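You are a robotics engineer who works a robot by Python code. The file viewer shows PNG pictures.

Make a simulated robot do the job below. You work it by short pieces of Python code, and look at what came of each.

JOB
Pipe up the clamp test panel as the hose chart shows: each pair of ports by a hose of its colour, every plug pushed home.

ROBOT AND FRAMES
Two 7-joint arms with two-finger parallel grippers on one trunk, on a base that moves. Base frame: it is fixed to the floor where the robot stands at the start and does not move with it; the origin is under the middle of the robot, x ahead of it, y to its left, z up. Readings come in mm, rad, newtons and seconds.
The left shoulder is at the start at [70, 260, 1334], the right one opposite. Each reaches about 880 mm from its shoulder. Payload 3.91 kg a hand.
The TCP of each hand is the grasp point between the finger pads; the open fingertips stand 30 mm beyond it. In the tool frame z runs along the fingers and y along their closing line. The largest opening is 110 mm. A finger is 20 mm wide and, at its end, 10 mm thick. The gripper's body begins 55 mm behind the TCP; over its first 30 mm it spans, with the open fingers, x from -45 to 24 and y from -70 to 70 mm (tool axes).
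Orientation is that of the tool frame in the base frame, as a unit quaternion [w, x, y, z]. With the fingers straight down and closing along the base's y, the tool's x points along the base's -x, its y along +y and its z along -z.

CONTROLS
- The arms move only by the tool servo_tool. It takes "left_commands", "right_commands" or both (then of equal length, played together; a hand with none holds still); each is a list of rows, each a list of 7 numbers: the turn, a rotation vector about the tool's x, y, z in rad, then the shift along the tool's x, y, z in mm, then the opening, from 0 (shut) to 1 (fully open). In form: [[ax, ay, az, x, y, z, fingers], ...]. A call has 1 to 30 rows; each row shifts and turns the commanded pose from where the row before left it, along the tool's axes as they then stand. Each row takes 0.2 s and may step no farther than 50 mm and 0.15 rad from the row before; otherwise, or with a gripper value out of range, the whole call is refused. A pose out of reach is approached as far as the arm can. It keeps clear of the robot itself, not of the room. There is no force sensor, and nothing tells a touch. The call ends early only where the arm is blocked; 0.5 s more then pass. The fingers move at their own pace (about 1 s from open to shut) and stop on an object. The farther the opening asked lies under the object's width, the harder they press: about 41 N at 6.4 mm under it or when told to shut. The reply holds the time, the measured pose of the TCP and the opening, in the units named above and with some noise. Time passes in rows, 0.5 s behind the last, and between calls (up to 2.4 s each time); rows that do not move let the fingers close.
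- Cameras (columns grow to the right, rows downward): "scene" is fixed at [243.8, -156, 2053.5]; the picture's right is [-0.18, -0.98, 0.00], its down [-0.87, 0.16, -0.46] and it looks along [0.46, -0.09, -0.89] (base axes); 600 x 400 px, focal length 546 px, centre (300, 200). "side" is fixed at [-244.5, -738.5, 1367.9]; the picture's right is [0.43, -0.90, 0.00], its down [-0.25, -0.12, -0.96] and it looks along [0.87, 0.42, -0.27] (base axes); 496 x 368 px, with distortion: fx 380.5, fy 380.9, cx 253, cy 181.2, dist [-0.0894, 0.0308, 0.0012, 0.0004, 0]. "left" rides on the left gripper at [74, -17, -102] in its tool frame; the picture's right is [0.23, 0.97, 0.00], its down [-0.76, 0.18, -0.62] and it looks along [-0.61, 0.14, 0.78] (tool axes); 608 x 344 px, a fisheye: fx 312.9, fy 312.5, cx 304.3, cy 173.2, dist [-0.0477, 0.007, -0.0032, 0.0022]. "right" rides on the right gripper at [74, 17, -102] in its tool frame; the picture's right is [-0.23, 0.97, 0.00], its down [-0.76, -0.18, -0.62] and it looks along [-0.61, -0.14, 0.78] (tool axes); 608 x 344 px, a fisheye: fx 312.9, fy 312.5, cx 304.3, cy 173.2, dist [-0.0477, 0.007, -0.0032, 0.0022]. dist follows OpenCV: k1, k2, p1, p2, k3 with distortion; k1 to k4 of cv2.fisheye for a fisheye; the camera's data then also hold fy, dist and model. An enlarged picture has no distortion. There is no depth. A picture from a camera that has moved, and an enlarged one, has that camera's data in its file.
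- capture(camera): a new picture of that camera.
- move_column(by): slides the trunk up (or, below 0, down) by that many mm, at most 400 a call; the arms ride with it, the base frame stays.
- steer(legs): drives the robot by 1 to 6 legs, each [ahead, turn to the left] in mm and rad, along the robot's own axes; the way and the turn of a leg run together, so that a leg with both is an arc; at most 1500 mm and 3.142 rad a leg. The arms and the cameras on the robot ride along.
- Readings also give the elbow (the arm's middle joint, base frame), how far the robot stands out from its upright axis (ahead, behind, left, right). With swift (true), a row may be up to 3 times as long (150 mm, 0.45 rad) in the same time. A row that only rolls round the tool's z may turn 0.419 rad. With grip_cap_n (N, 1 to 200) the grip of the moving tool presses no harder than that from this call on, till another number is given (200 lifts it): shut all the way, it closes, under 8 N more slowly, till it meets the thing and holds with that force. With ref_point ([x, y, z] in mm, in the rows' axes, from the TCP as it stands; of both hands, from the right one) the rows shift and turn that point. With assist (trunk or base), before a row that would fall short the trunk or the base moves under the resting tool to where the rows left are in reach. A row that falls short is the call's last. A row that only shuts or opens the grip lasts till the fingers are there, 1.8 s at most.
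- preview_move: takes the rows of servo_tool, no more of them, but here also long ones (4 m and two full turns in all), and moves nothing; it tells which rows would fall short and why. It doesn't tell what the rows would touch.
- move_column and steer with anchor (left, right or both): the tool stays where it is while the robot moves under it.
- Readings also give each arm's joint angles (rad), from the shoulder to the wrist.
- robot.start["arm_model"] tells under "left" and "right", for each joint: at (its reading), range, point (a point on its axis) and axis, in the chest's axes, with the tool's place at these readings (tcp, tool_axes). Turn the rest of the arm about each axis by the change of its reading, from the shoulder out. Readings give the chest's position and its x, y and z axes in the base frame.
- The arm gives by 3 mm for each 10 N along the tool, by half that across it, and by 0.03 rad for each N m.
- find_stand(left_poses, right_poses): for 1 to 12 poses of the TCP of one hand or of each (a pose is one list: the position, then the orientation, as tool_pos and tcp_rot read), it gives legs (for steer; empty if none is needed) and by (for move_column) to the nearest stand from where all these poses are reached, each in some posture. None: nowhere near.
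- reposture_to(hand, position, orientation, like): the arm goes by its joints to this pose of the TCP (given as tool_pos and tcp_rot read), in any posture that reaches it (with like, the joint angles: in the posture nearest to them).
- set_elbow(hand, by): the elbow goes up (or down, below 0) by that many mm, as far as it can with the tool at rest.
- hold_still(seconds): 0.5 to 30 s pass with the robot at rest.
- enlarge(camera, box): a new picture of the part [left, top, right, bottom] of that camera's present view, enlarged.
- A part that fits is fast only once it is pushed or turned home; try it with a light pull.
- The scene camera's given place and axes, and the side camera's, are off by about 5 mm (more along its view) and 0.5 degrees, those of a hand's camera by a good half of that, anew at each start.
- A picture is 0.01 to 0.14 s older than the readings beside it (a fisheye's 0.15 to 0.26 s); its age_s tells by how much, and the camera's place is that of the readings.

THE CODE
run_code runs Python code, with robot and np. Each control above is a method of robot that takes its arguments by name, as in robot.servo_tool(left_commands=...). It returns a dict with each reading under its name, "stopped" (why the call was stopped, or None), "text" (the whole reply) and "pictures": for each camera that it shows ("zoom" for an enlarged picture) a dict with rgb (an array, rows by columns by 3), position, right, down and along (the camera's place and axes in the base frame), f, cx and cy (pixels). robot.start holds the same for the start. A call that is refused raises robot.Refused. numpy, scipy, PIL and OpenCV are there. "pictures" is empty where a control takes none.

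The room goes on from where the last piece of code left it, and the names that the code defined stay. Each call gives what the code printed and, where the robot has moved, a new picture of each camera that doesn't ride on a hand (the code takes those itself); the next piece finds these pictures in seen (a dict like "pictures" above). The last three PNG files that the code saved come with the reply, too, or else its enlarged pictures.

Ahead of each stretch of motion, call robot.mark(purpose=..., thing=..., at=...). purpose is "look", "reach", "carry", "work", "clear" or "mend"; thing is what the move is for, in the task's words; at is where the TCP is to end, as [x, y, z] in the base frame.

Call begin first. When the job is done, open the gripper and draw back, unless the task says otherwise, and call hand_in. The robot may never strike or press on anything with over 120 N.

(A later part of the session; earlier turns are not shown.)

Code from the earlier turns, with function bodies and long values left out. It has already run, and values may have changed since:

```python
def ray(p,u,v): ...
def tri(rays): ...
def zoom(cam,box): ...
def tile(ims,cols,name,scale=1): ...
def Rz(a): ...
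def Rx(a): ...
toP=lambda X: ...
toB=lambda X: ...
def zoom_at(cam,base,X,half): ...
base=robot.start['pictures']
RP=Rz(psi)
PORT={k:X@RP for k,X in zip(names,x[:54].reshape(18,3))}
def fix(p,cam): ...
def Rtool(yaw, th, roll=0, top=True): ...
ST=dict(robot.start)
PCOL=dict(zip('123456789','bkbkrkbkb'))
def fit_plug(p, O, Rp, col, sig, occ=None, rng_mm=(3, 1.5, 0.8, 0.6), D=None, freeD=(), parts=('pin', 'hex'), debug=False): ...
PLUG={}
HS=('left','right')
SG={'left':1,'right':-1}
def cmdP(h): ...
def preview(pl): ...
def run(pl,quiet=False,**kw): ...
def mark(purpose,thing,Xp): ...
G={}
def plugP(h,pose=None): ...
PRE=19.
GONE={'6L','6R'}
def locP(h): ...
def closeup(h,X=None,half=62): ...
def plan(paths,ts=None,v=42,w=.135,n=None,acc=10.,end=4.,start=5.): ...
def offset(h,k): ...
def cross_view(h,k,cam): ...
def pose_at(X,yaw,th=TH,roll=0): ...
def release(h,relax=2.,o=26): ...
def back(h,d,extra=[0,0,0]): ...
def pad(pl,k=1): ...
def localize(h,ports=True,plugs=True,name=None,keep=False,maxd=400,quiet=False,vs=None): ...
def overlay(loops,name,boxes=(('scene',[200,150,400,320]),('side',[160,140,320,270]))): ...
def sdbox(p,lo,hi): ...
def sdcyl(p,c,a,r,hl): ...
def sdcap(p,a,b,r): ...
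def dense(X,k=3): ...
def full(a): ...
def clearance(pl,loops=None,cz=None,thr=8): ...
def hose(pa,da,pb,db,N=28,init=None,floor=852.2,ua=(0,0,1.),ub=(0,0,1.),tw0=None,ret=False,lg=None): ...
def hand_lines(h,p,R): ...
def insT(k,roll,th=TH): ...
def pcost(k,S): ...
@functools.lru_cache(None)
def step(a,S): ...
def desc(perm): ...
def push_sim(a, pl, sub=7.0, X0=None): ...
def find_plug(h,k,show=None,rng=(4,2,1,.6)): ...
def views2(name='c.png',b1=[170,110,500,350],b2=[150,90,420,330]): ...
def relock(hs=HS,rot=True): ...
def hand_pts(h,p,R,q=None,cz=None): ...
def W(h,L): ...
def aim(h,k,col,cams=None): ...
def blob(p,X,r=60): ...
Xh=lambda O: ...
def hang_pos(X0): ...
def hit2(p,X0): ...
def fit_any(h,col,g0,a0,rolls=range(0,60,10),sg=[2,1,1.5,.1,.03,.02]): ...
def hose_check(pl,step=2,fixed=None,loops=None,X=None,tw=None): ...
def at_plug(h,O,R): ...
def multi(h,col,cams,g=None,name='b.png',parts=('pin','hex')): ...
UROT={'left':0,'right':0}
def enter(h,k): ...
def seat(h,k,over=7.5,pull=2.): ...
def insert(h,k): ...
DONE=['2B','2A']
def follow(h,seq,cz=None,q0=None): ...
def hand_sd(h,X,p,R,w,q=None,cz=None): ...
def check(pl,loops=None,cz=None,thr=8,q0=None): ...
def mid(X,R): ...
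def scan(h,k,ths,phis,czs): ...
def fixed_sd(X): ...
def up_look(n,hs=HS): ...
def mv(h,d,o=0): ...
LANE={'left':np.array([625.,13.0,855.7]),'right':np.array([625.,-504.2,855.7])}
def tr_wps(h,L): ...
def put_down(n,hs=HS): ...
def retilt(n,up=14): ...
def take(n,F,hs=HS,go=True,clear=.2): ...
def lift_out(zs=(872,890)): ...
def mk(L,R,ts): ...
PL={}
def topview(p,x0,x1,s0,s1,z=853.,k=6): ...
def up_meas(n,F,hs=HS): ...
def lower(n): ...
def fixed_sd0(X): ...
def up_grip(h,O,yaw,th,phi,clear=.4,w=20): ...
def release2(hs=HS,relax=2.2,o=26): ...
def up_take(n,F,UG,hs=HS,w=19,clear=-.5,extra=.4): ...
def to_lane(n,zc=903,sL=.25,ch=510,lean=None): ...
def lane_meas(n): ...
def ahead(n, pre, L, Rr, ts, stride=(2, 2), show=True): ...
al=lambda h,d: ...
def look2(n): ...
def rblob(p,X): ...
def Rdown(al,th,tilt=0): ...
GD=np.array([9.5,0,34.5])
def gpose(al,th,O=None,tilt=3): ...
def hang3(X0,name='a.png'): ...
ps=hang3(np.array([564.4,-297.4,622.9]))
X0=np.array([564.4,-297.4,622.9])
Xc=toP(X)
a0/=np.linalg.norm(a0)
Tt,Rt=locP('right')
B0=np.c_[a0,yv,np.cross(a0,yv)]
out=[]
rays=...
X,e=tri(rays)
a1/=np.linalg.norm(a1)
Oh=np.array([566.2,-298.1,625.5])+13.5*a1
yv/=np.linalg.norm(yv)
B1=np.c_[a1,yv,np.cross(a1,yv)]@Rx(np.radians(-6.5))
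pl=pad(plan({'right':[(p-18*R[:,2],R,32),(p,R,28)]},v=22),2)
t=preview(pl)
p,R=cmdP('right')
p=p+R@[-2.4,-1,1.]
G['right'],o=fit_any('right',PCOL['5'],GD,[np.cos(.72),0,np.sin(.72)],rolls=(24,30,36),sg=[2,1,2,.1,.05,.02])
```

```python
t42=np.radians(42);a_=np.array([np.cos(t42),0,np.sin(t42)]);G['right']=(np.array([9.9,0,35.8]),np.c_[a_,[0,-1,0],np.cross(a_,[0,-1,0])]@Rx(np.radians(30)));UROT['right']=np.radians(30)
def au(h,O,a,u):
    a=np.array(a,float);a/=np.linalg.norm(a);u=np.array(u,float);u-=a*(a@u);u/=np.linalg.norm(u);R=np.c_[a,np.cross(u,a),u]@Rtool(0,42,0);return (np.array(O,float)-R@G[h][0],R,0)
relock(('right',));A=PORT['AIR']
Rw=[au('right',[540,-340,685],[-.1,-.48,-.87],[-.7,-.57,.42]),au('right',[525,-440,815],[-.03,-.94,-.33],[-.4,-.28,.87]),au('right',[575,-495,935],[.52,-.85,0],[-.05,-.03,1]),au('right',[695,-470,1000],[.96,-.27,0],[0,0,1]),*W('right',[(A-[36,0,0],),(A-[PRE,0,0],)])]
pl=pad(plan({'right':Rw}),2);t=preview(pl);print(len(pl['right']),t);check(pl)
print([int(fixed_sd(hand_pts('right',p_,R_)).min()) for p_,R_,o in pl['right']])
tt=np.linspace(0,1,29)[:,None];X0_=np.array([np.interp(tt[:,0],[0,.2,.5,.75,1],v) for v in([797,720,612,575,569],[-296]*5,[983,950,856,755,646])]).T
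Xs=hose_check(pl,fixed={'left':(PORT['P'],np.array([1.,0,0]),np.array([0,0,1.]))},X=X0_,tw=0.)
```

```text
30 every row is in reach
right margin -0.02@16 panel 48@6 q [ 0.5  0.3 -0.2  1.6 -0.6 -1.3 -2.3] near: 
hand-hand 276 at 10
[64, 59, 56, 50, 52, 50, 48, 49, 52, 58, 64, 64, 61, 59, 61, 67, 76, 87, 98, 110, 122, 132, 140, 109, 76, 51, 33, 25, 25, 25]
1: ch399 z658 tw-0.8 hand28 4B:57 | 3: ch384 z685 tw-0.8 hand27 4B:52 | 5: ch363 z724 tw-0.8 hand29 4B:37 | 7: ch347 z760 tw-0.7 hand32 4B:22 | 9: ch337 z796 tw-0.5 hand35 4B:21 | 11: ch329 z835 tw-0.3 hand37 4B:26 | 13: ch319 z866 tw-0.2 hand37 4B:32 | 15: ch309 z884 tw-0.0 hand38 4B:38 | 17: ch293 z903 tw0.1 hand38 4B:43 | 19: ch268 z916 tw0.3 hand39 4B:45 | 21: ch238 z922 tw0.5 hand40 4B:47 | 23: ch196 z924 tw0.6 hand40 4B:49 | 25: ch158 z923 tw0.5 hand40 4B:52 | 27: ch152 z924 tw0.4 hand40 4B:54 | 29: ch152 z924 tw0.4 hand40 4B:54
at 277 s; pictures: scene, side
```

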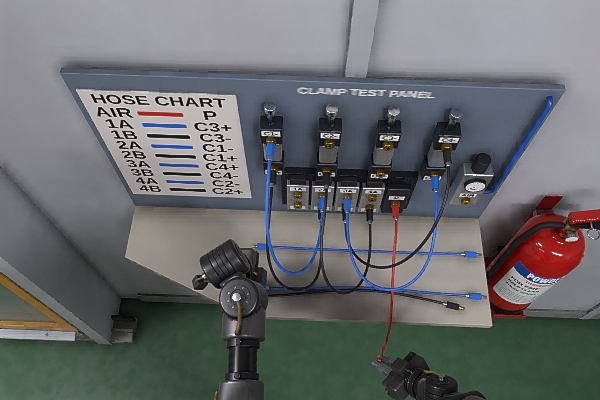

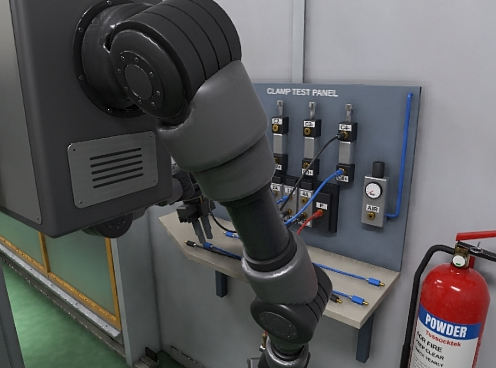

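```python
V={}
V['a']=[au('right',[540,-340,685],[-.05,-.42,-.9],[-.75,-.55,.3]),au('right',[528,-435,815],[.1,-.8,-.58],[-.7,-.45,.55]),au('right',[580,-485,935],[.65,-.72,-.2],[-.3,-.45,.84]),au('right',[700,-465,1000],[.97,-.22,0],[-.05,-.25,1]),*W('right',[(A-[36,0,0],0,8),(A-[PRE,0,0],0,8)])]
V['b']=[au('right',[542,-335,690],[.05,-.35,-.93],[-.65,-.7,.25]),au('right',[535,-415,820],[.35,-.6,-.72],[-.35,-.8,.5]),au('right',[590,-465,940],[.8,-.5,-.3],[-.05,-.55,.84]),au('right',[705,-458,1002],[.98,-.15,-.03],[0,-.28,1]),*W('right',[(A-[36,0,0],0,8),(A-[PRE,0,0],0,8)])]
for k,Rw in V.items():
    pl=pad(plan({'right':Rw}),2);t=preview(pl);print(k,len(pl['right']),t);check(pl);M,Q=follow('right',pl['right']);print(np.round(M,2));print(min(int(fixed_sd(hand_pts('right',p_,R_)).min()) for p_,R_,o in pl['right'][:-5]))
    Xs=hose_check(pl,fixed={'left':(PORT['P'],np.array([1.,0,0]),np.array([0,0,1.]))},X=X0_,tw=0.,step=3);PL[k]=pl
```

```text
a 28 every row is in reach
right margin 0.32@16 panel 56@3 q [ 0.5  0.2 -0.1  1.6 -0.8 -1.2 -2.1] near: 
hand-hand 334 at 5
[0.65 0.7  0.75 0.8  0.84 0.88 0.84 0.68 0.53 0.49 0.46 0.44 0.4  0.37 0.35 0.33 0.32 0.33 0.35 0.39 0.45 0.4  0.44 0.51 0.56 0.6  0.62 0.63]
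56
2: ch393 z670 tw-0.8 hand27 4B:56 | 5: ch357 z739 tw-0.6 hand30 3A:35 | 8: ch330 z828 tw0.0 hand36 4B:28 | 11: ch314 z888 tw0.4 hand39 4B:34 | 14: ch299 z923 tw0.5 hand41 4B:42 | 17: ch268 z928 tw0.7 hand42 4B:45 | 20: ch217 z926 tw0.8 hand41 4B:47 | 23: ch158 z923 tw0.6 hand40 4B:52 | 26: ch152 z924 tw0.5 hand40 4B:54 | 27: ch152 z924 tw0.5 hand40 4B:54
b 26 every row is in reach
right margin 0.34@15 panel 54@2 q [ 1.2  0.7 -1.4  1.6 -0.7 -0.7 -1. ] near: 
hand-hand 345 at 3
[0.66 0.72 0.79 0.86 0.9  0.89 0.77 0.67 0.58 0.51 0.46 0.41 0.38 0.36 0.35 0.34 0.36 0.39 0.45 0.57 0.7  0.78 0.78 0.79 0.78 0.78]
54
2: ch387 z680 tw-0.8 hand28 4B:57 | 5: ch344 z766 tw-0.6 hand33 3A:26 | 8: ch322 z841 tw-0.2 hand39 3A:25 | 11: ch307 z899 tw0.2 hand42 3A:31 | 14: ch284 z942 tw0.5 hand43 3A:38 | 17: ch238 z934 tw0.9 hand43 4B:46 | 20: ch171 z924 tw0.7 hand40 4B:50 | 23: ch152 z924 tw0.5 hand40 4B:54 | 25: ch152 z924 tw0.5 hand40 4B:54
at 277 s; pictures: scene, side
```

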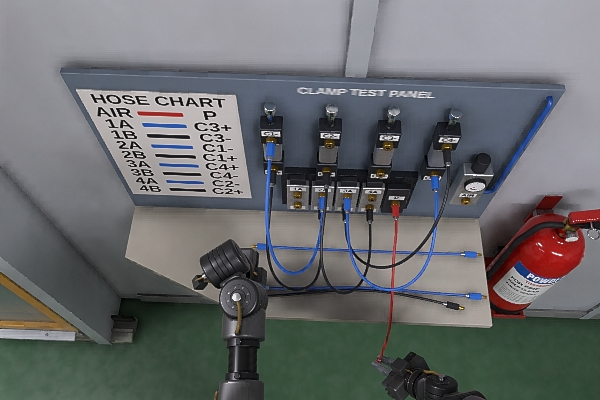

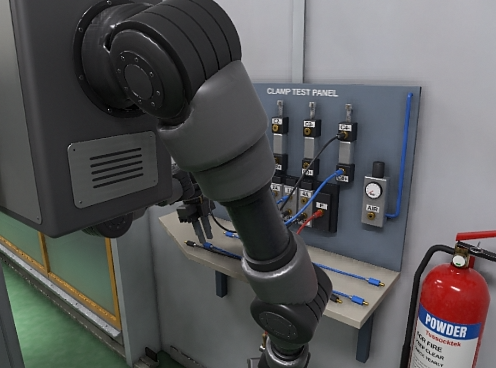

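```python
pl=PL['b'];mark('carry','red hose to port AIR',pl['right'][-1][0]);run(pl)
if ST['right_gripper_width']>10:
    localize('right');g=multi('right',PCOL['5'],('right','scene'),name='a.png');print(G['right'][0],g[0]);G['right']=g;offset('right','AIR')
    tile([cross_view('right','AIR',c) for c in('right','scene')],2,'b.png')
```

```text
right rows 26 t 282.8 err [ 0.41 -0.64 -0.14  0.25 -0.06  0.09] w 12.2 q [ 1.44  0.67 -1.95  1.61 -0.5  -0.61 -0.78] chest z 1385.9
right seen AIR:0.7 4A:0.3 3R:1.2 
   loc-reading [ 0.82  0.76 -0.07] loc-cam [ 1.25 -0.56  0.62] loc-cmd [ 1.23  0.1  -0.21] [ 0.27 -0.03  0.03] sd [0.23 0.18 0.24]
   right [0.04 0.08 0.03] 38 0.13
   scene [-0.68 -0.07 -0.33] 29 0.07
  triangulated shift [-0.26  0.01 -0.3 ] [0.4 0.4]
[ 9.9  0.  35.8] [ 9.507  0.033 35.843]
   right front-port [-18.03   0.13  -0.5 ] tip [-5.13  0.14 -0.49] axis deg (y,z) [0. 0.]
at 283 s; pictures: scene, side, a.png, b.png
```

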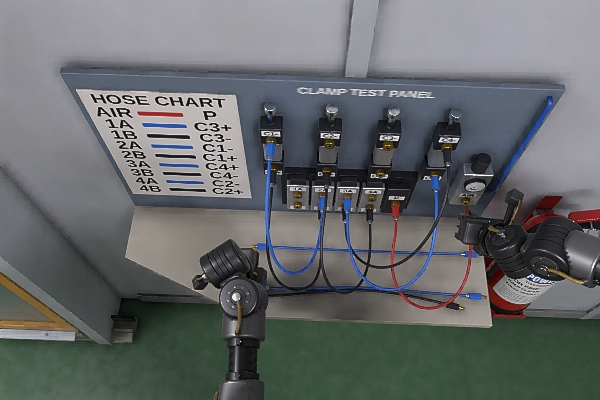

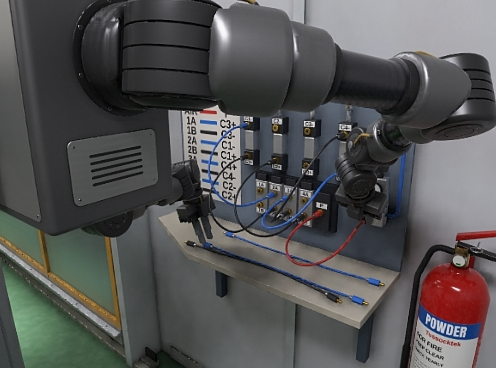

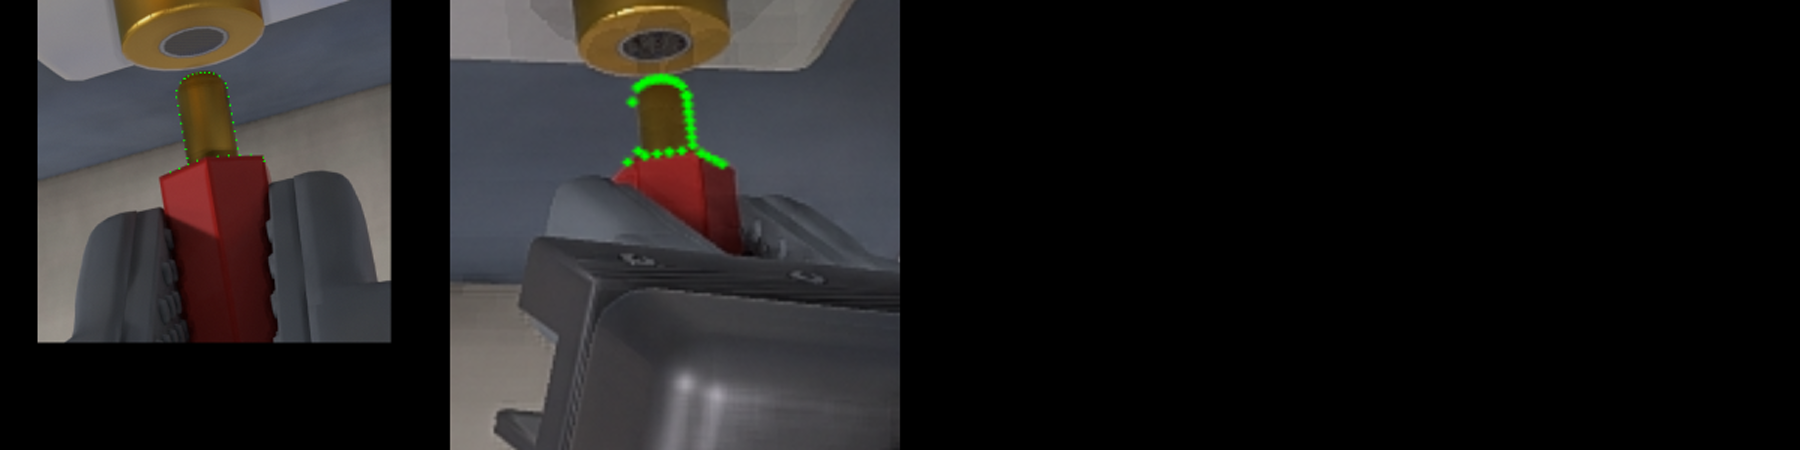

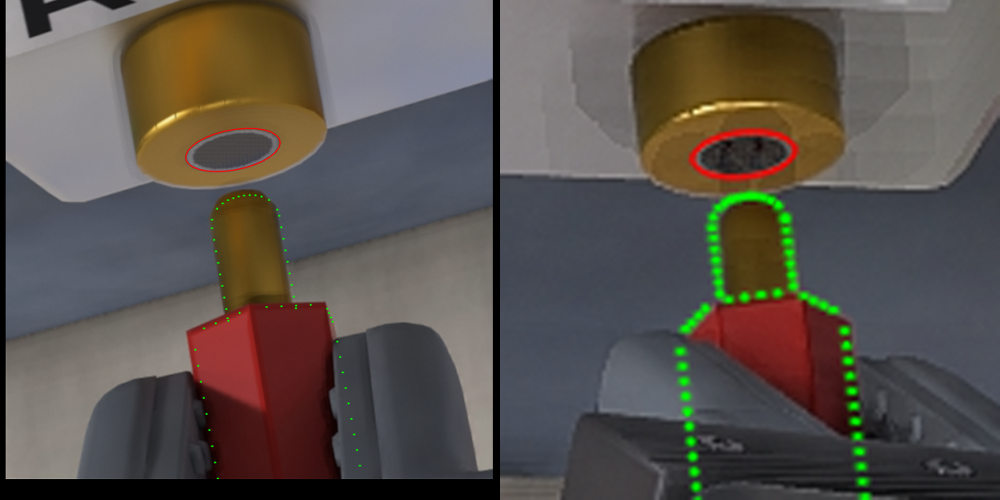

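```python
G['right']=(np.array([10.05,0,35.4]),G['right'][1]);offset('right','AIR')
ok=insert('right','AIR');print(ok)
if ok: DONE.append('AIR')
scan('right','7R',(-12,-6,0),(4,8),(1385,))
scan('right','3R',(-12,-6,0),(6,10,14),(1385,1425))
scan('left','3L',(-22,-16,-10),(8,12,16),(1385,1425))
```

```text
right front-port [-17.92   0.07   0.19] tip [-5.02  0.07  0.2 ] axis deg (y,z) [0. 0.]
entered: front [-8.89  0.73  1.09]
pressed: front [ 0.26  0.62 -0.61] w 12.2
pulled: front [ 0.12  0.51 -1.04]
True
r 7R  -12  0.41/ 75/ 19 |  0.43/ 75/ 18
r 7R   -6  0.38/ 73/  8 |  0.42/ 77/  9
r 7R    0  0.38/ 71/ -2 |  0.40/ 79/ -1
r 3R  -12  0.32/ 19/ 26  0.29/ 19/ 26 |  0.41/ 15/ 23  0.25/ 15/ 23 |  0.44/ 11/ 19  0.51/ 11/ 19
r 3R   -6  0.37/  7/ 18  0.28/  7/ 18 |  0.42/  6/ 17  0.21/  6/ 17 |  0.45/  6/ 16  0.51/  6/ 16
r 3R    0  0.38/ -4/  2  0.20/ -4/  2 |  0.43/  0/  1  0.32/  0/  1 |  0.46/  0/  1  0.52/  0/  1
l 3L  -22  0.33/ 51/ 34 -0.01/ 51/ 36 |  0.28/ 55/ 58  0.28/ 55/ 34 |  0.48/ 60/ 55  0.27/ 60/ 53
l 3L  -16  0.32/ 38/ 19  0.00/ 42/ 14 |  0.38/ 46/ 37  0.29/ 46/ 18 |  0.48/ 52/ 36  0.30/ 52/ 29
l 3L  -10  0.31/ 25/  3  0.00/ 36/ -2 |  0.45/ 34/ 25  0.12/ 42/  4 |  0.48/ 47/ 23  0.41/ 44/ 15
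at 286 s; pictures: scene, side, b.png
```

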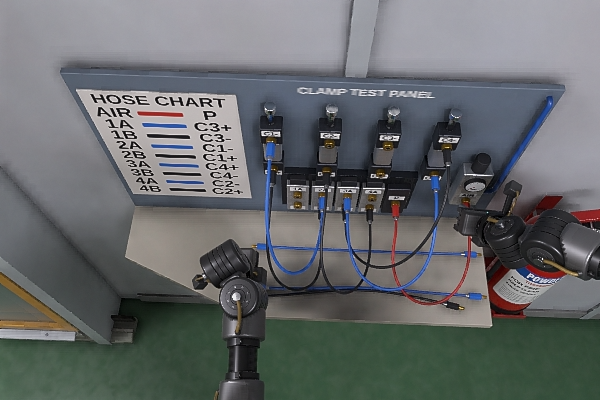

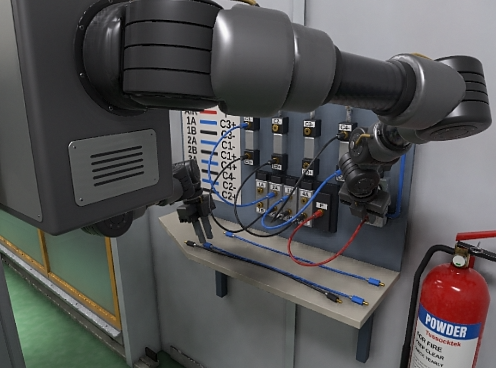

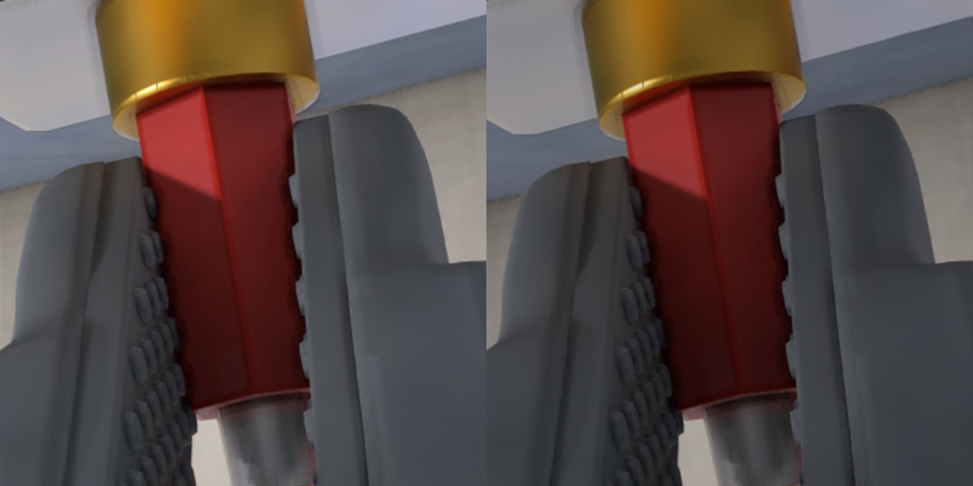

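```python
release('right',2.2);UROT['right']=0
UG={'left':(-13,8),'right':(-10,6)}
gR=up_grip('right',*PLUG['7R'],*UG['right'],w=20);al=lambda d:(gR[0]-d*gR[1][:,2],gR[1],20)
Rw=[(*back('right',38),26),(*pose_at([750,-478,1045],-18,30,10),24),(*pose_at([700,-500,995],-58,8,10),22),al(60),al(15)]
pl=pad(plan({'right':Rw}),2);t=preview(pl);print(len(pl['right']),t);check(pl)
if t.startswith('every'):
    mark('reach','blue hose',pl['right'][-1][0]);run(pl);F=look2('7')
```

```text
right opened 26.3
21 every row is in reach
right margin 0.29@8 panel 46@0 q [ 1.2  0.7 -1.7  1.3 -0.9 -0.1  0.6] near: 
hand-hand 382 at 0
right rows 21 t 291.3 err [-0.67 -1.27 -0.04  0.02  0.11  0.21] w 20.1 q [ 1.17  0.69 -1.69  1.34 -0.94 -0.13  0.62] chest z 1385.0
left seen 3L:0.8 7L:1.4 
   loc-reading [ 1.2  -0.09  0.98] loc-cam [ 1.57  0.07 -1.42] loc-cmd [-1.31  1.11 -0.06] [-0.05  0.02  0.04] sd [0.3  0.33 0.34]
right seen 3R:1.3 7R:1.2 
   loc-reading [ 0.03  0.85 -0.9 ] loc-cam [1.17 0.31 0.17] loc-cmd [-0.63 -0.4  -0.93] [0.07 0.08 0.16] sd [0.3  0.29 0.34]
7L moved [-0.09 -0.1   0.  ] yaw 91.7 79 0.1
7R moved [-0.03  0.19  0.01] yaw -92.0 81 0.07
at 291 s; pictures: scene, side, a.png
```

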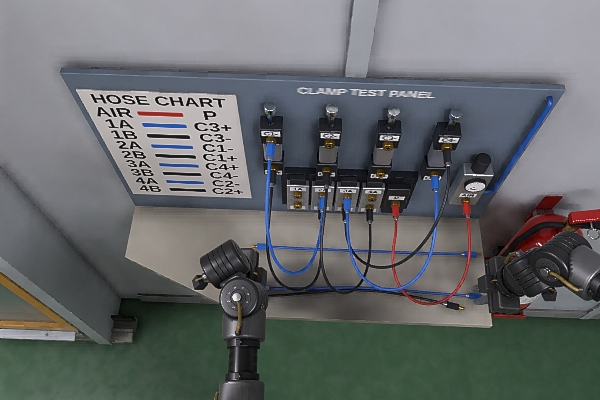

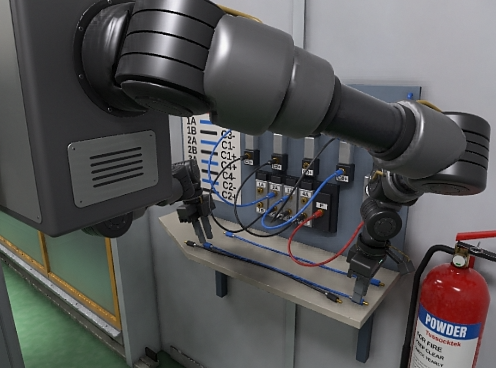

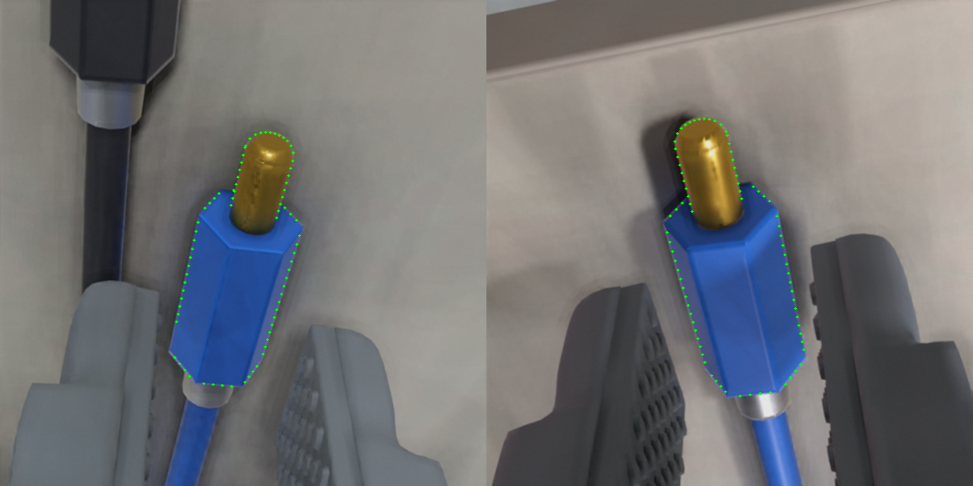

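```python
p=closeup('left',toB(np.array([665,10,853.])),half=80)
a=fix(zoom('scene',[265,270,365,330]),'scene');b=fix(zoom('scene',[355,270,455,330]),'scene')
tile([topview(p,630,700,-40,70,z=853.,k=8),topview(a,630,700,-230,-50,z=852.3,k=5),topview(b,630,700,-410,-230,z=852.3,k=5),zoom('side',[200,235,330,300])['rgb']],2,'a.png')
```

```text
at 291 s; pictures: a.png
```

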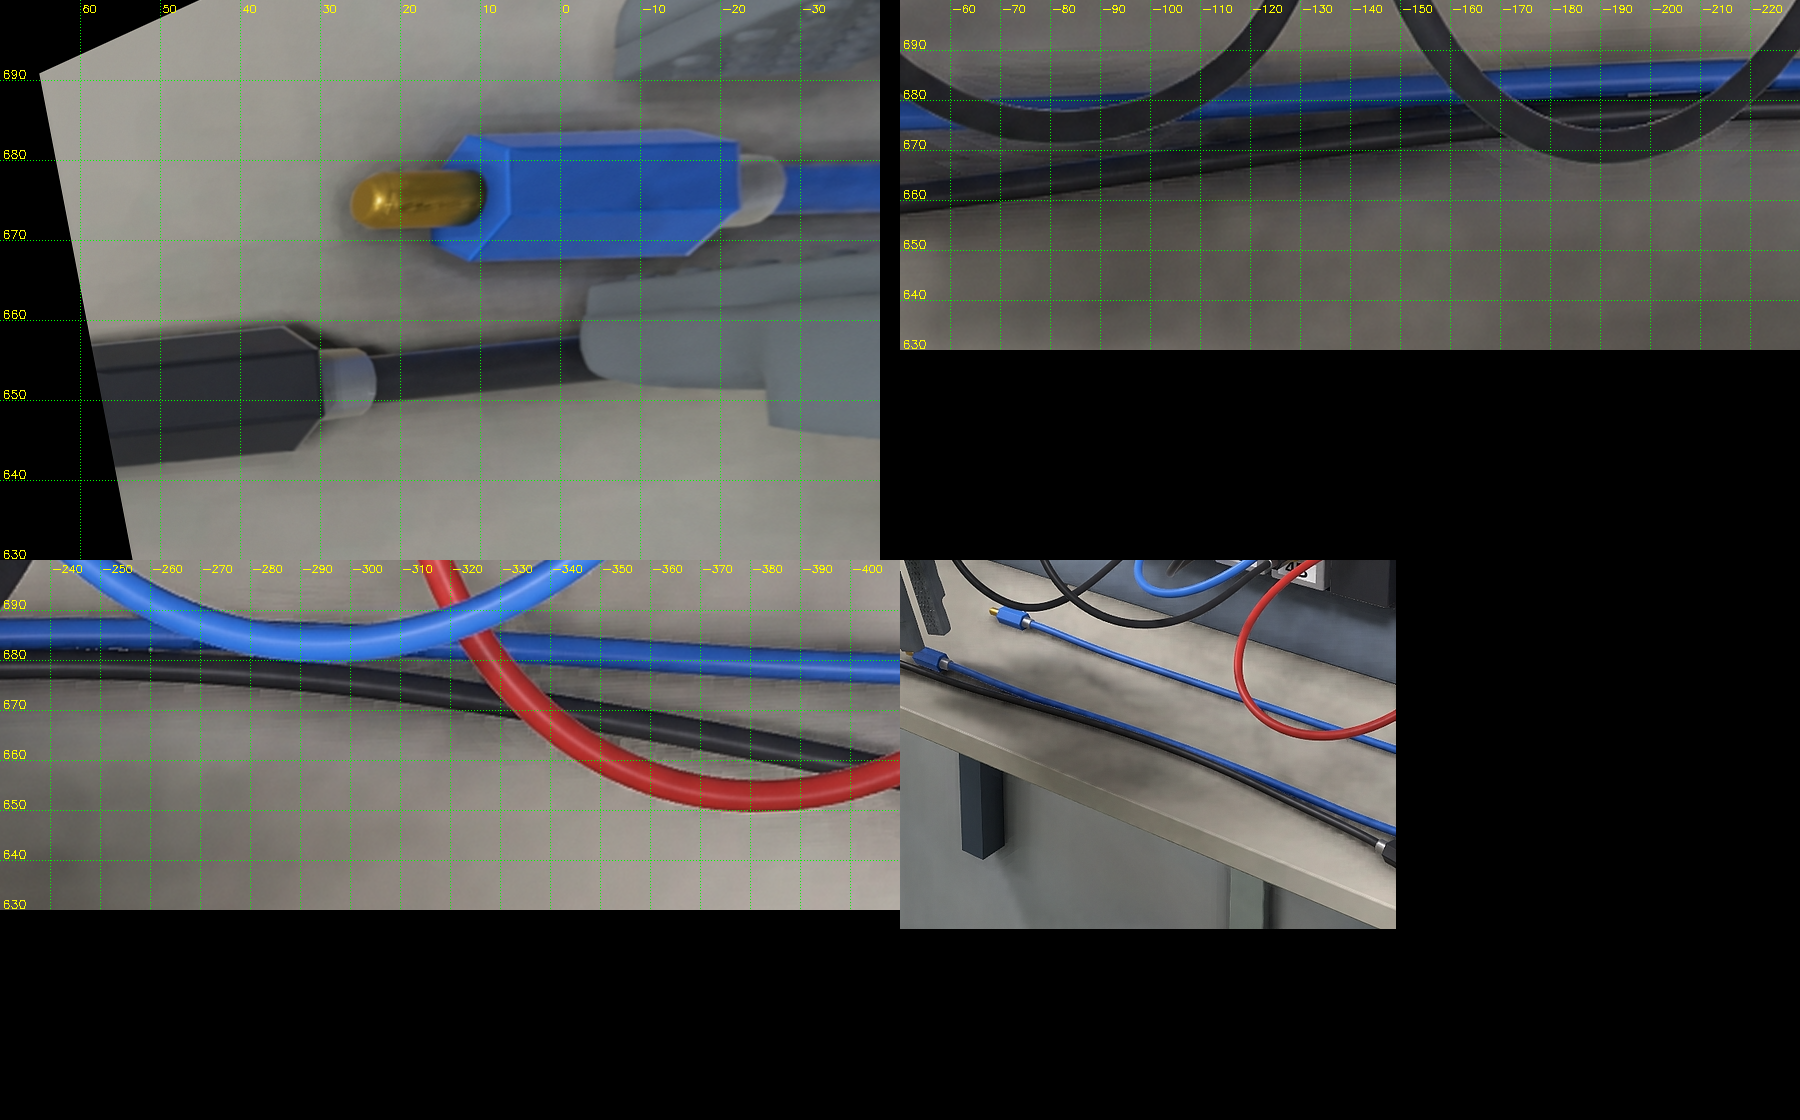

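```python
relock();ug={h:up_grip(h,*F[h][0],*UG[h],clear=.6,w=20) for h in HS}
pl=pad(plan({'left':[(ug['left'][0]+[1.8,0,7],ug['left'][1],20),(ug['left'][0]+[1.1,0,0],ug['left'][1],20)],'right':[(ug['right'][0]+[0,0,7],ug['right'][1],20),(*ug['right'],20)]},n=4,ts=[.5,1]),2)
t=preview(pl);print(t)
if t.startswith('every'):
    mark('reach','blue hose',ug['left'][0]);run(pl)
    for h in HS: localize(h);print('   plug in tool',np.round((F[h][0][0]-locP(h)[0])@locP(h)[1],1))
    tile([closeup(h,half=55)['rgb'] for h in HS],2,'a.png',.8)
    if all(locP(h)[0][2]-ug[h][0][2]<2.3 for h in HS):
        run({h:[mv(h,[-.6*(h=='left'),0,-.5],0)]*2 for h in HS});up_meas('7',F)
```

```text
every row is in reach
left rows 6 t 293.4 err [-1.83  0.32  4.73 -0.03  0.39 -0.13] w 19.8 q [ 0.43 -0.18  0.09  1.32  0.5  -1.62 -2.12] chest z 1384.2
right rows 6 t 293.4 err [ 0.34  0.31  0.26  0.02 -0.03 -0.18] w 20.1 q [ 1.14  0.66 -1.69  1.29 -0.92 -0.14  0.63] chest z 1384.2
left seen 3L:0.6 7L:1.7 
   loc-reading [1.69 0.54 0.22] loc-cam [ 0.94  1.19 -1.2 ] loc-cmd [-0.05  0.92  4.96] [ 0.09  0.19 -0.  ] sd [0.3  0.32 0.33]
   plug in tool [16.  -1.7 30.1]
right seen 3R:0.5 7R:1.0 
   loc-reading [ 0.42 -0.21 -0.14] loc-cam [-0.33 -1.51 -0.88] loc-cmd [0.72 0.16 0.13] [ 0.16  0.03 -0.07] sd [0.28 0.27 0.3 ]
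   plug in tool [13.4  0.7 25.4]
at 293 s; pictures: scene, side, a.png
```

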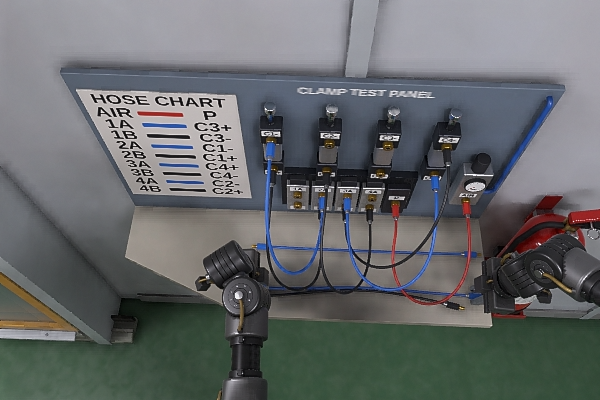

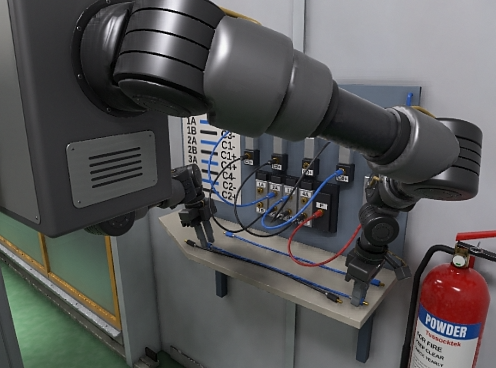

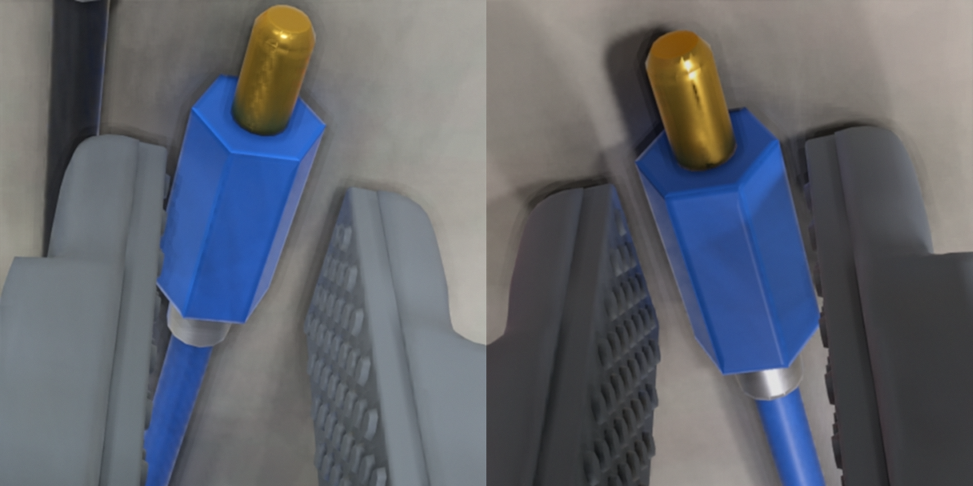

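```python
run({'left':[mv('left',[2.5,0,2.5],20),mv('left',[4.6,0,2.],20),mv('left',[4.6,0,0],20),mv('left',[4.6,0,0],20)]})
localize('left');dz=locP('left')[0][2]-ug['left'][0][2];print(dz)
if dz<2.3:
    F['left']=find_plug('left','7L',rng=(6,4,2,1,.6));y=((F['left'][0][0]-locP('left')[0])@locP('left')[1])[1];print(y)
    run({'left':[mv('left',[-1.,0,-.5],0)]*2,'right':[mv('right',[-.4,0,-.3],0)]*2});up_meas('7',F)
else: tile([closeup('left',half=55)['rgb']],1,'a.png')
```

```text
left rows 4 t 294.4 err [-2.56 -0.59  5.03  0.24  0.03  0.09] w 20.1 q [ 0.44 -0.19  0.1   1.3   0.5  -1.61 -2.12] chest z 1384.2
left seen 3L:3.0 7L:3.5 
   loc-reading [-0.23  1.36  0.77] loc-cam [-1.29  1.49 -0.52] loc-cmd [-2.8   0.73  5.81] [ 0.16  0.03 -0.01] sd [0.42 0.42 0.38]
5.827427076081449
at 294 s; pictures: scene, side, a.png
```

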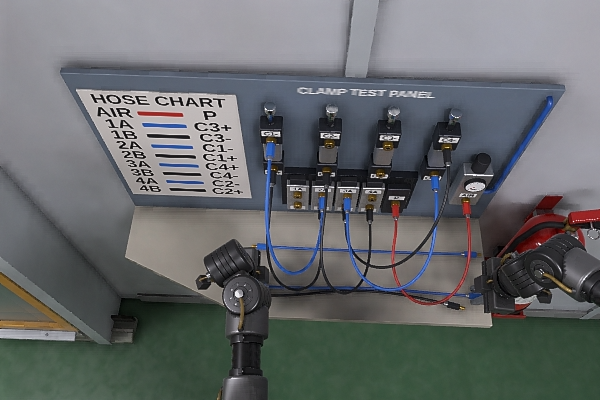

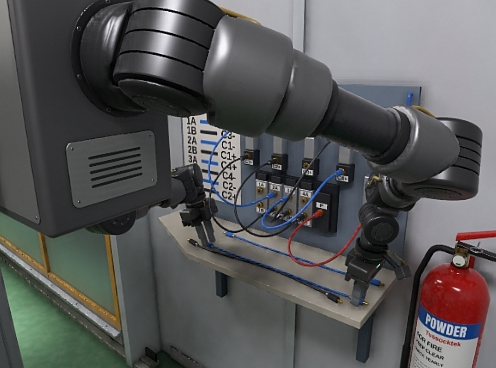

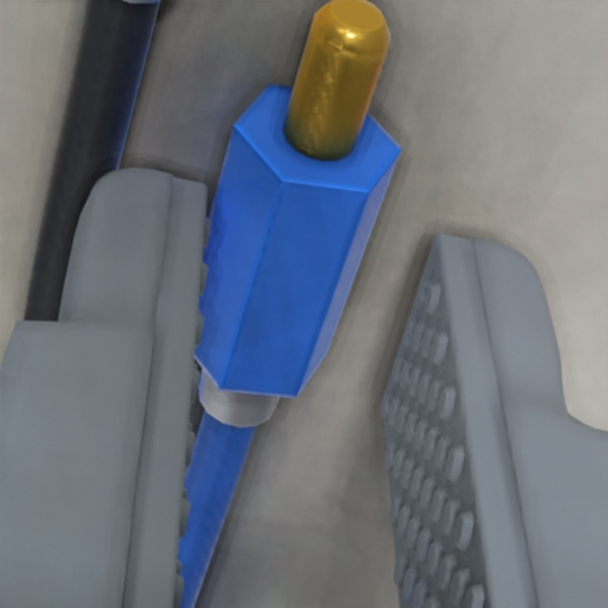

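```python
mark('mend','blue hose',ug['left'][0]+[7,0,0])
run({'left':[mv('left',[-1.5,0,6.2],20),mv('left',[1.5,0,6.4],20),mv('left',[5.5,0,6.4],20),mv('left',[5.5,0,6.4],20),mv('left',[3.2,0,4.],20),mv('left',[3.,0,0],20),mv('left',[3.,0,0],20)]})
GONE.add('7L');localize('left');dz=locP('left')[0][2]-ug['left'][0][2];print(dz)
p=closeup('left',half=55);tile([p['rgb'],topview(closeup('left',half=80),640,700,-30,50,z=855.7,k=8)],2,'a.png')
```

```text
left rows 7 t 296.1 err [ 1.08 -0.98  4.16  0.13 -0.34 -0.13] w 19.5 q [ 0.45 -0.19  0.1   1.29  0.48 -1.6  -2.11] chest z 1385.2
left seen 3L:0.4 
   loc-reading [-0.35  0.44  1.4 ] loc-cam [ 0.2   1.33 -2.08] loc-cmd [ 0.74 -0.51  5.56] [ 0.19 -0.36 -0.07] sd [0.43 0.42 0.37]
5.5517615773640046
at 296 s; pictures: scene, side, a.png
```

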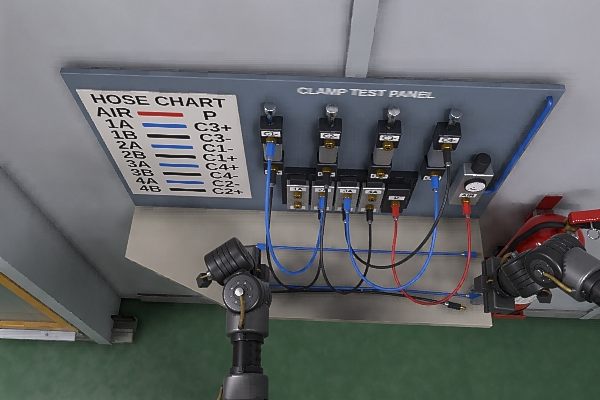

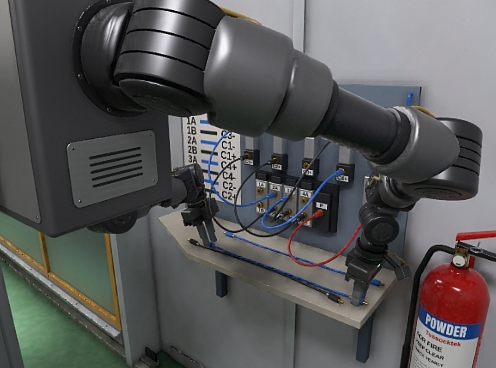

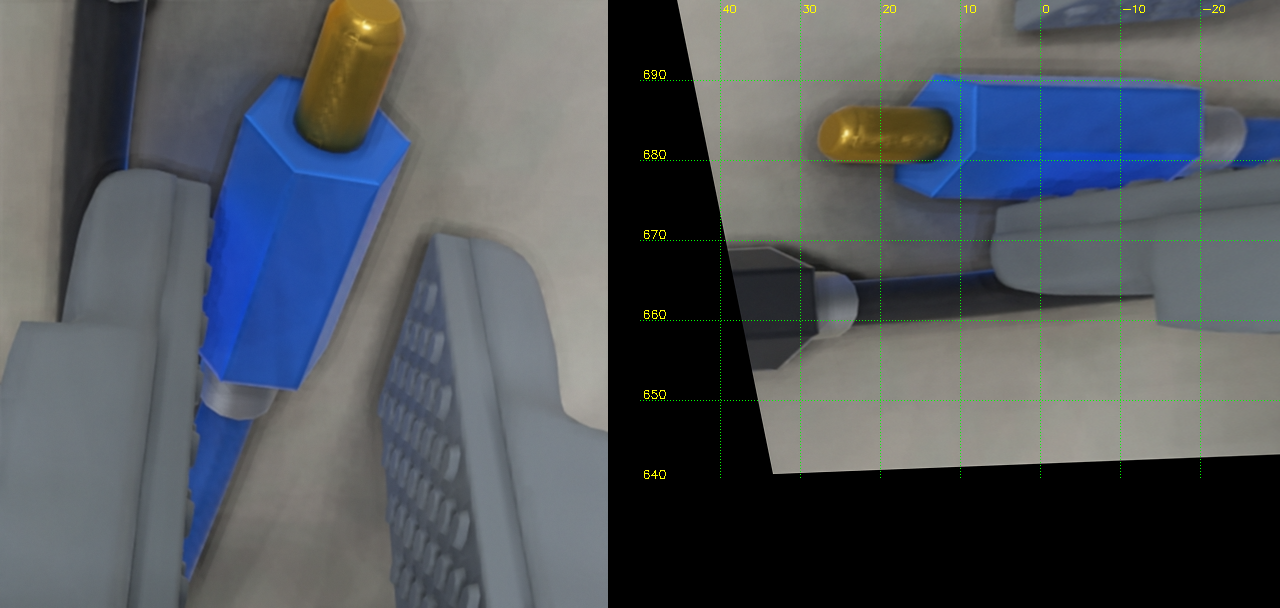

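```python
run({'left':[mv('left',[0,0,4.0],20),mv('left',[-1.5,0,4.0],36),mv('left',[-4,0,4.0],36),mv('left',[-5,0,4.5],36),mv('left',[-5,0,12],36),mv('left',[-1,0,13],22),mv('left',[-1,0,13],22)]})
localize('left');PLUG['7L']=[np.array([683.,14.7,855.7]),np.radians(89)];F['left']=find_plug('left','7L',rng=(6,4,2,1,.6))
tile([F['left'][1],topview(closeup('left',half=80),635,700,-30,50,z=854,k=8)],2,'a.png')
```

```text
left rows 7 t 297.8 err [-0.96 -0.12  0.62  0.23  0.17 -0.09] w 22.3 q [ 0.44 -0.18  0.08  1.32  0.49 -1.64 -2.09] chest z 1384.3
left seen 3L:0.5 
   loc-reading [0.1  0.98 0.25] loc-cam [-0.38  1.07 -1.05] loc-cmd [-0.86  0.82  0.88] [ 0.13  0.17 -0.13] sd [0.43 0.42 0.38]
7L moved [-0.24 -1.09  0.01] yaw 89.0 72 0.09
at 298 s; pictures: scene, side, a.png
```

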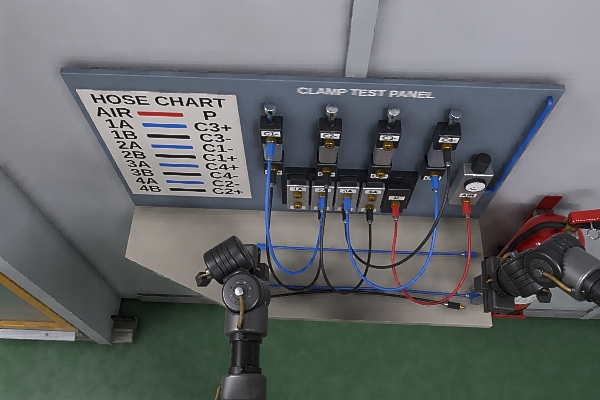

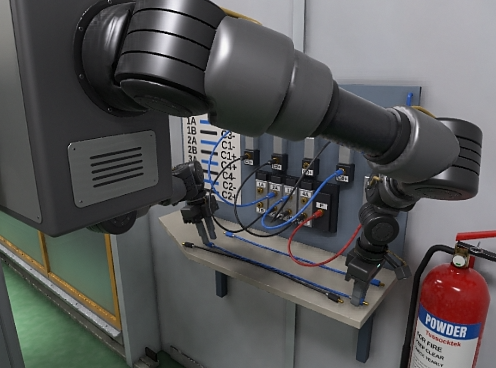

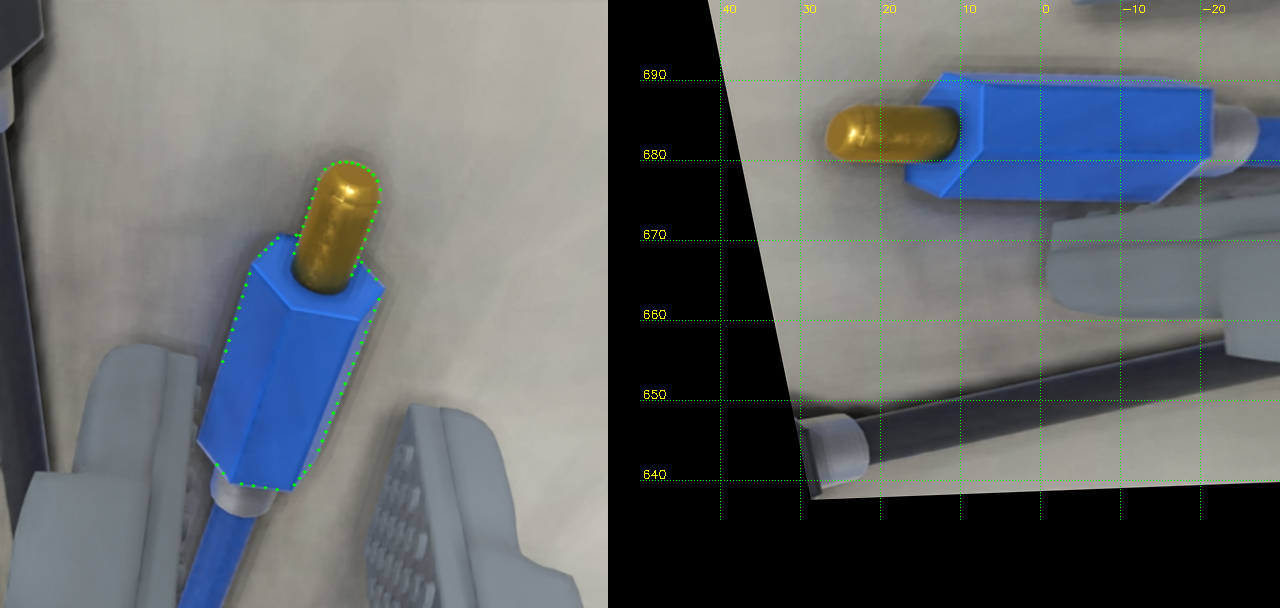

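```python
relock(('left',));ug['left']=up_grip('left',*F['left'][0],*UG['left'],clear=.6,w=21)
pL=plan({'left':[(ug['left'][0]+[0,0,6],ug['left'][1],22),(*ug['left'],22)]},n=3,ts=[.5,1])['left'];pL+=[pL[-1]]+[(ug['left'][0]-[0,0,.9],ug['left'][1],0)]*2
pR=[(*cmdP('right'),20)]*4+[mv('right',[-.4,0,-.3],0)]*2
mark('reach','blue hose',ug['left'][0]);run({'left':pL,'right':pR});up_meas('7',F)
PLUG['8L']=[np.array([636.5,62.5,855.7]),np.radians(102)]
try: f8=find_plug('left','8L',rng=(6,4,2,1,.6));PLUG['8L']=f8[0]
except Exception as e: print(e)
tile([topview(closeup('left',toB(np.array([640,40,853.])),half=90),600,700,-30,100,z=854,k=6)],1,'c.png')
```

```text
left rows 6 t 300.1 err [-0.65 -2.17  1.09  0.18 -0.36  0.29] w 13.6 q [ 0.44 -0.2   0.12  1.29  0.45 -1.59 -2.13] chest z 1385.1
right rows 6 t 300.1 err [ 0.61 -0.19  1.36  0.08  0.05 -0.08] w 14.0 q [ 1.14  0.67 -1.69  1.3  -0.92 -0.14  0.63] chest z 1385.1
left roll 15 plug in tool [17.27  -0.146 25.711] axis [ 0.976  0.002 -0.216] rms 0.09 sd [0.376 0.233 0.482 0.042 0.009 0.007]
   lifted by [-0.8 -0.   0. ]
right roll -15 plug in tool [13.751 -0.391 26.786] axis [ 0.988 -0.009 -0.156] rms 0.06 sd [0.34  0.216 0.478 0.053 0.01  0.008]
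   lifted by [-0.2 -0.   0.2]
8L moved [ 0.15 -3.28  0.  ] yaw 102.0 57 0.06
at 300 s; pictures: scene, side, a.png, c.png
```

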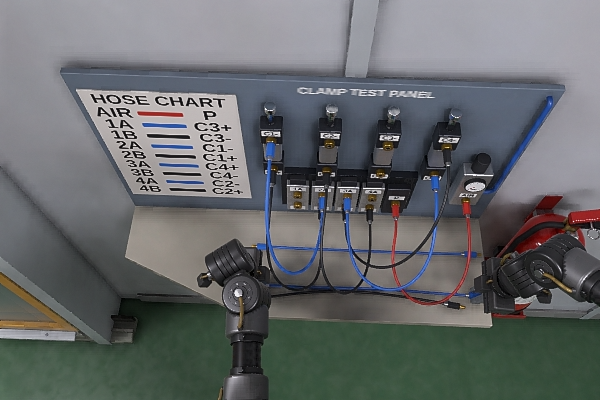

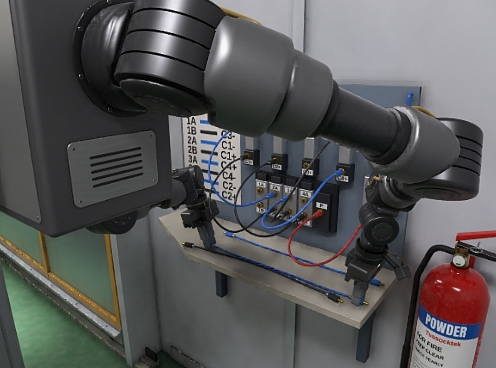

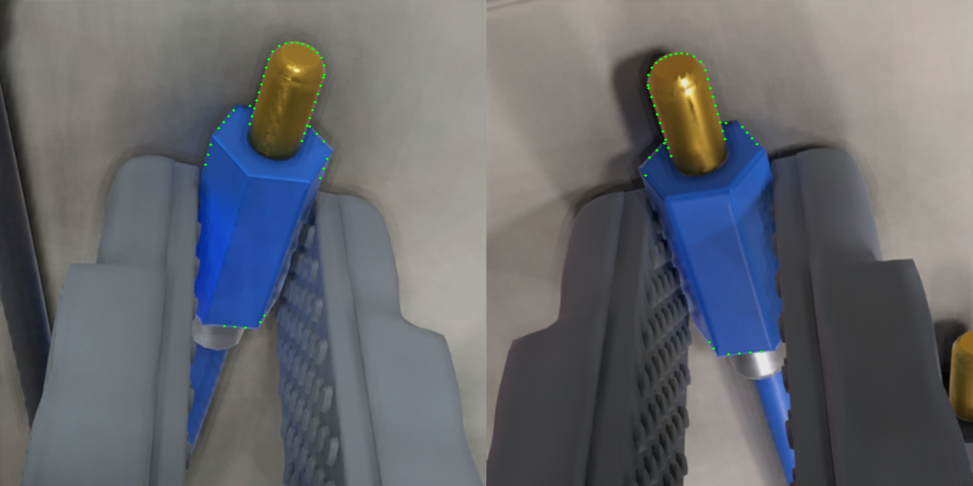

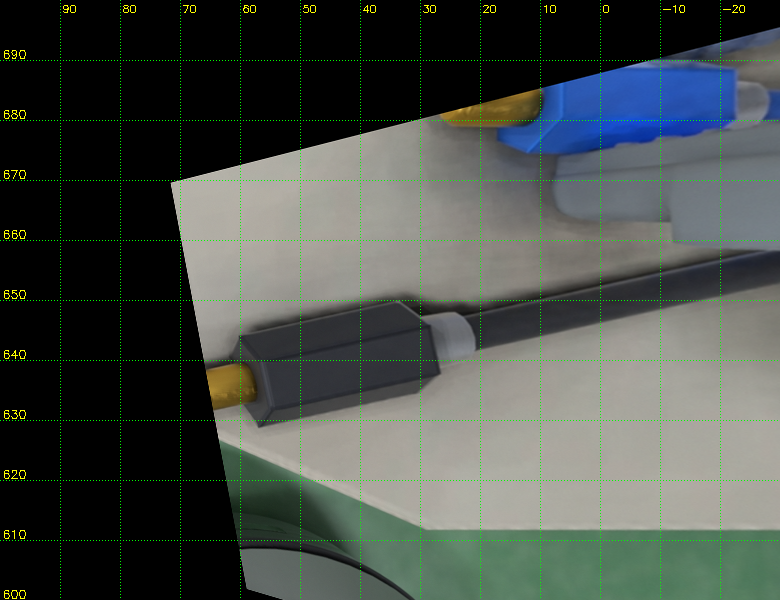

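```python
LANE['left']=np.array([621.8,13.,855.7]);LANE['right']=np.array([624.,-504.2,855.7])
def to_lane(n,zc=903,sL=.25,ch=510,fr=[0,.1,.55,.95,1]):
    OL,OR=[plugP(h,cmdP(h))[0] for h in HS];pa={};EL,ER=LANE['left']+[0,-.7,11],LANE['right']+[0,.9,11];D=OL[0]-625
    def pair(f,fs,z,ch):
        a=OL+(EL-OL)*[f,fs,0];b=OR+(ER-OR)*[f,fs,0];a[2]=b[2]=z;d=(a-b)/np.linalg.norm(a-b);m=(a+b)/2;return m+d*ch/2,m-d*ch/2
    f0=np.sin(np.radians(UG['right'][1]))*20/D
    S=[pair(f0,0,872,514.5),pair(max(.14,2.5*f0),.03,zc-8,ch+1),pair(.55,sL,zc,ch),pair(.93,.9,zc-9,ch+2),(EL,ER)]
    for j,h in enumerate(HS):
        p0,R0=cmdP(h);a=plugP(h,(p0,R0))[1];dy=np.pi/2*SG[h]-np.arctan2(a[1],a[0]);pa[h]=[]
        for s_,f in zip(S,fr): R=Rz(dy*f)@R0;pa[h].append((s_[j]-R@G[h][0],R,0))
    return pa
relock()
pl=pad(plan(to_lane('7',zc=901,ch=512.5),v=24,acc=6,start=3),2);t=preview(pl);print(len(pl['left']),t);check(pl)
if t.startswith('every'):
    mark('carry','blue hose',pl['left'][-1][0]);run(pl)
    if min(ST[h+'_gripper_width'] for h in HS)>11: lane_meas('7')
```

```text
10 every row is in reach
left margin 0.21@4 panel 81@0 q [ 0.3 -0.2  0.   1.6  0.4 -1.7 -2. ] near: 3:7 2B/body
right margin 0.46@3 panel 79@1 q [ 1.1  0.8 -1.7  1.6 -0.9 -0.2  0.7] near: 
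hand-hand 429 at 1
left rows 10 t 302.2 err [ 0.06  0.27 -1.7  -0.31 -0.01 -0.29] w 13.6 q [ 0.28 -0.16 -0.    1.56  0.56 -1.72 -2.15] chest z 1383.7
right rows 10 t 302.2 err [ 0.7   1.57 -0.7  -0.05 -0.14 -0.11] w 0.0 q [ 1.14  0.78 -1.7   1.56 -0.92 -0.24  0.72] chest z 1383.7
at 302 s; pictures: scene, side
```

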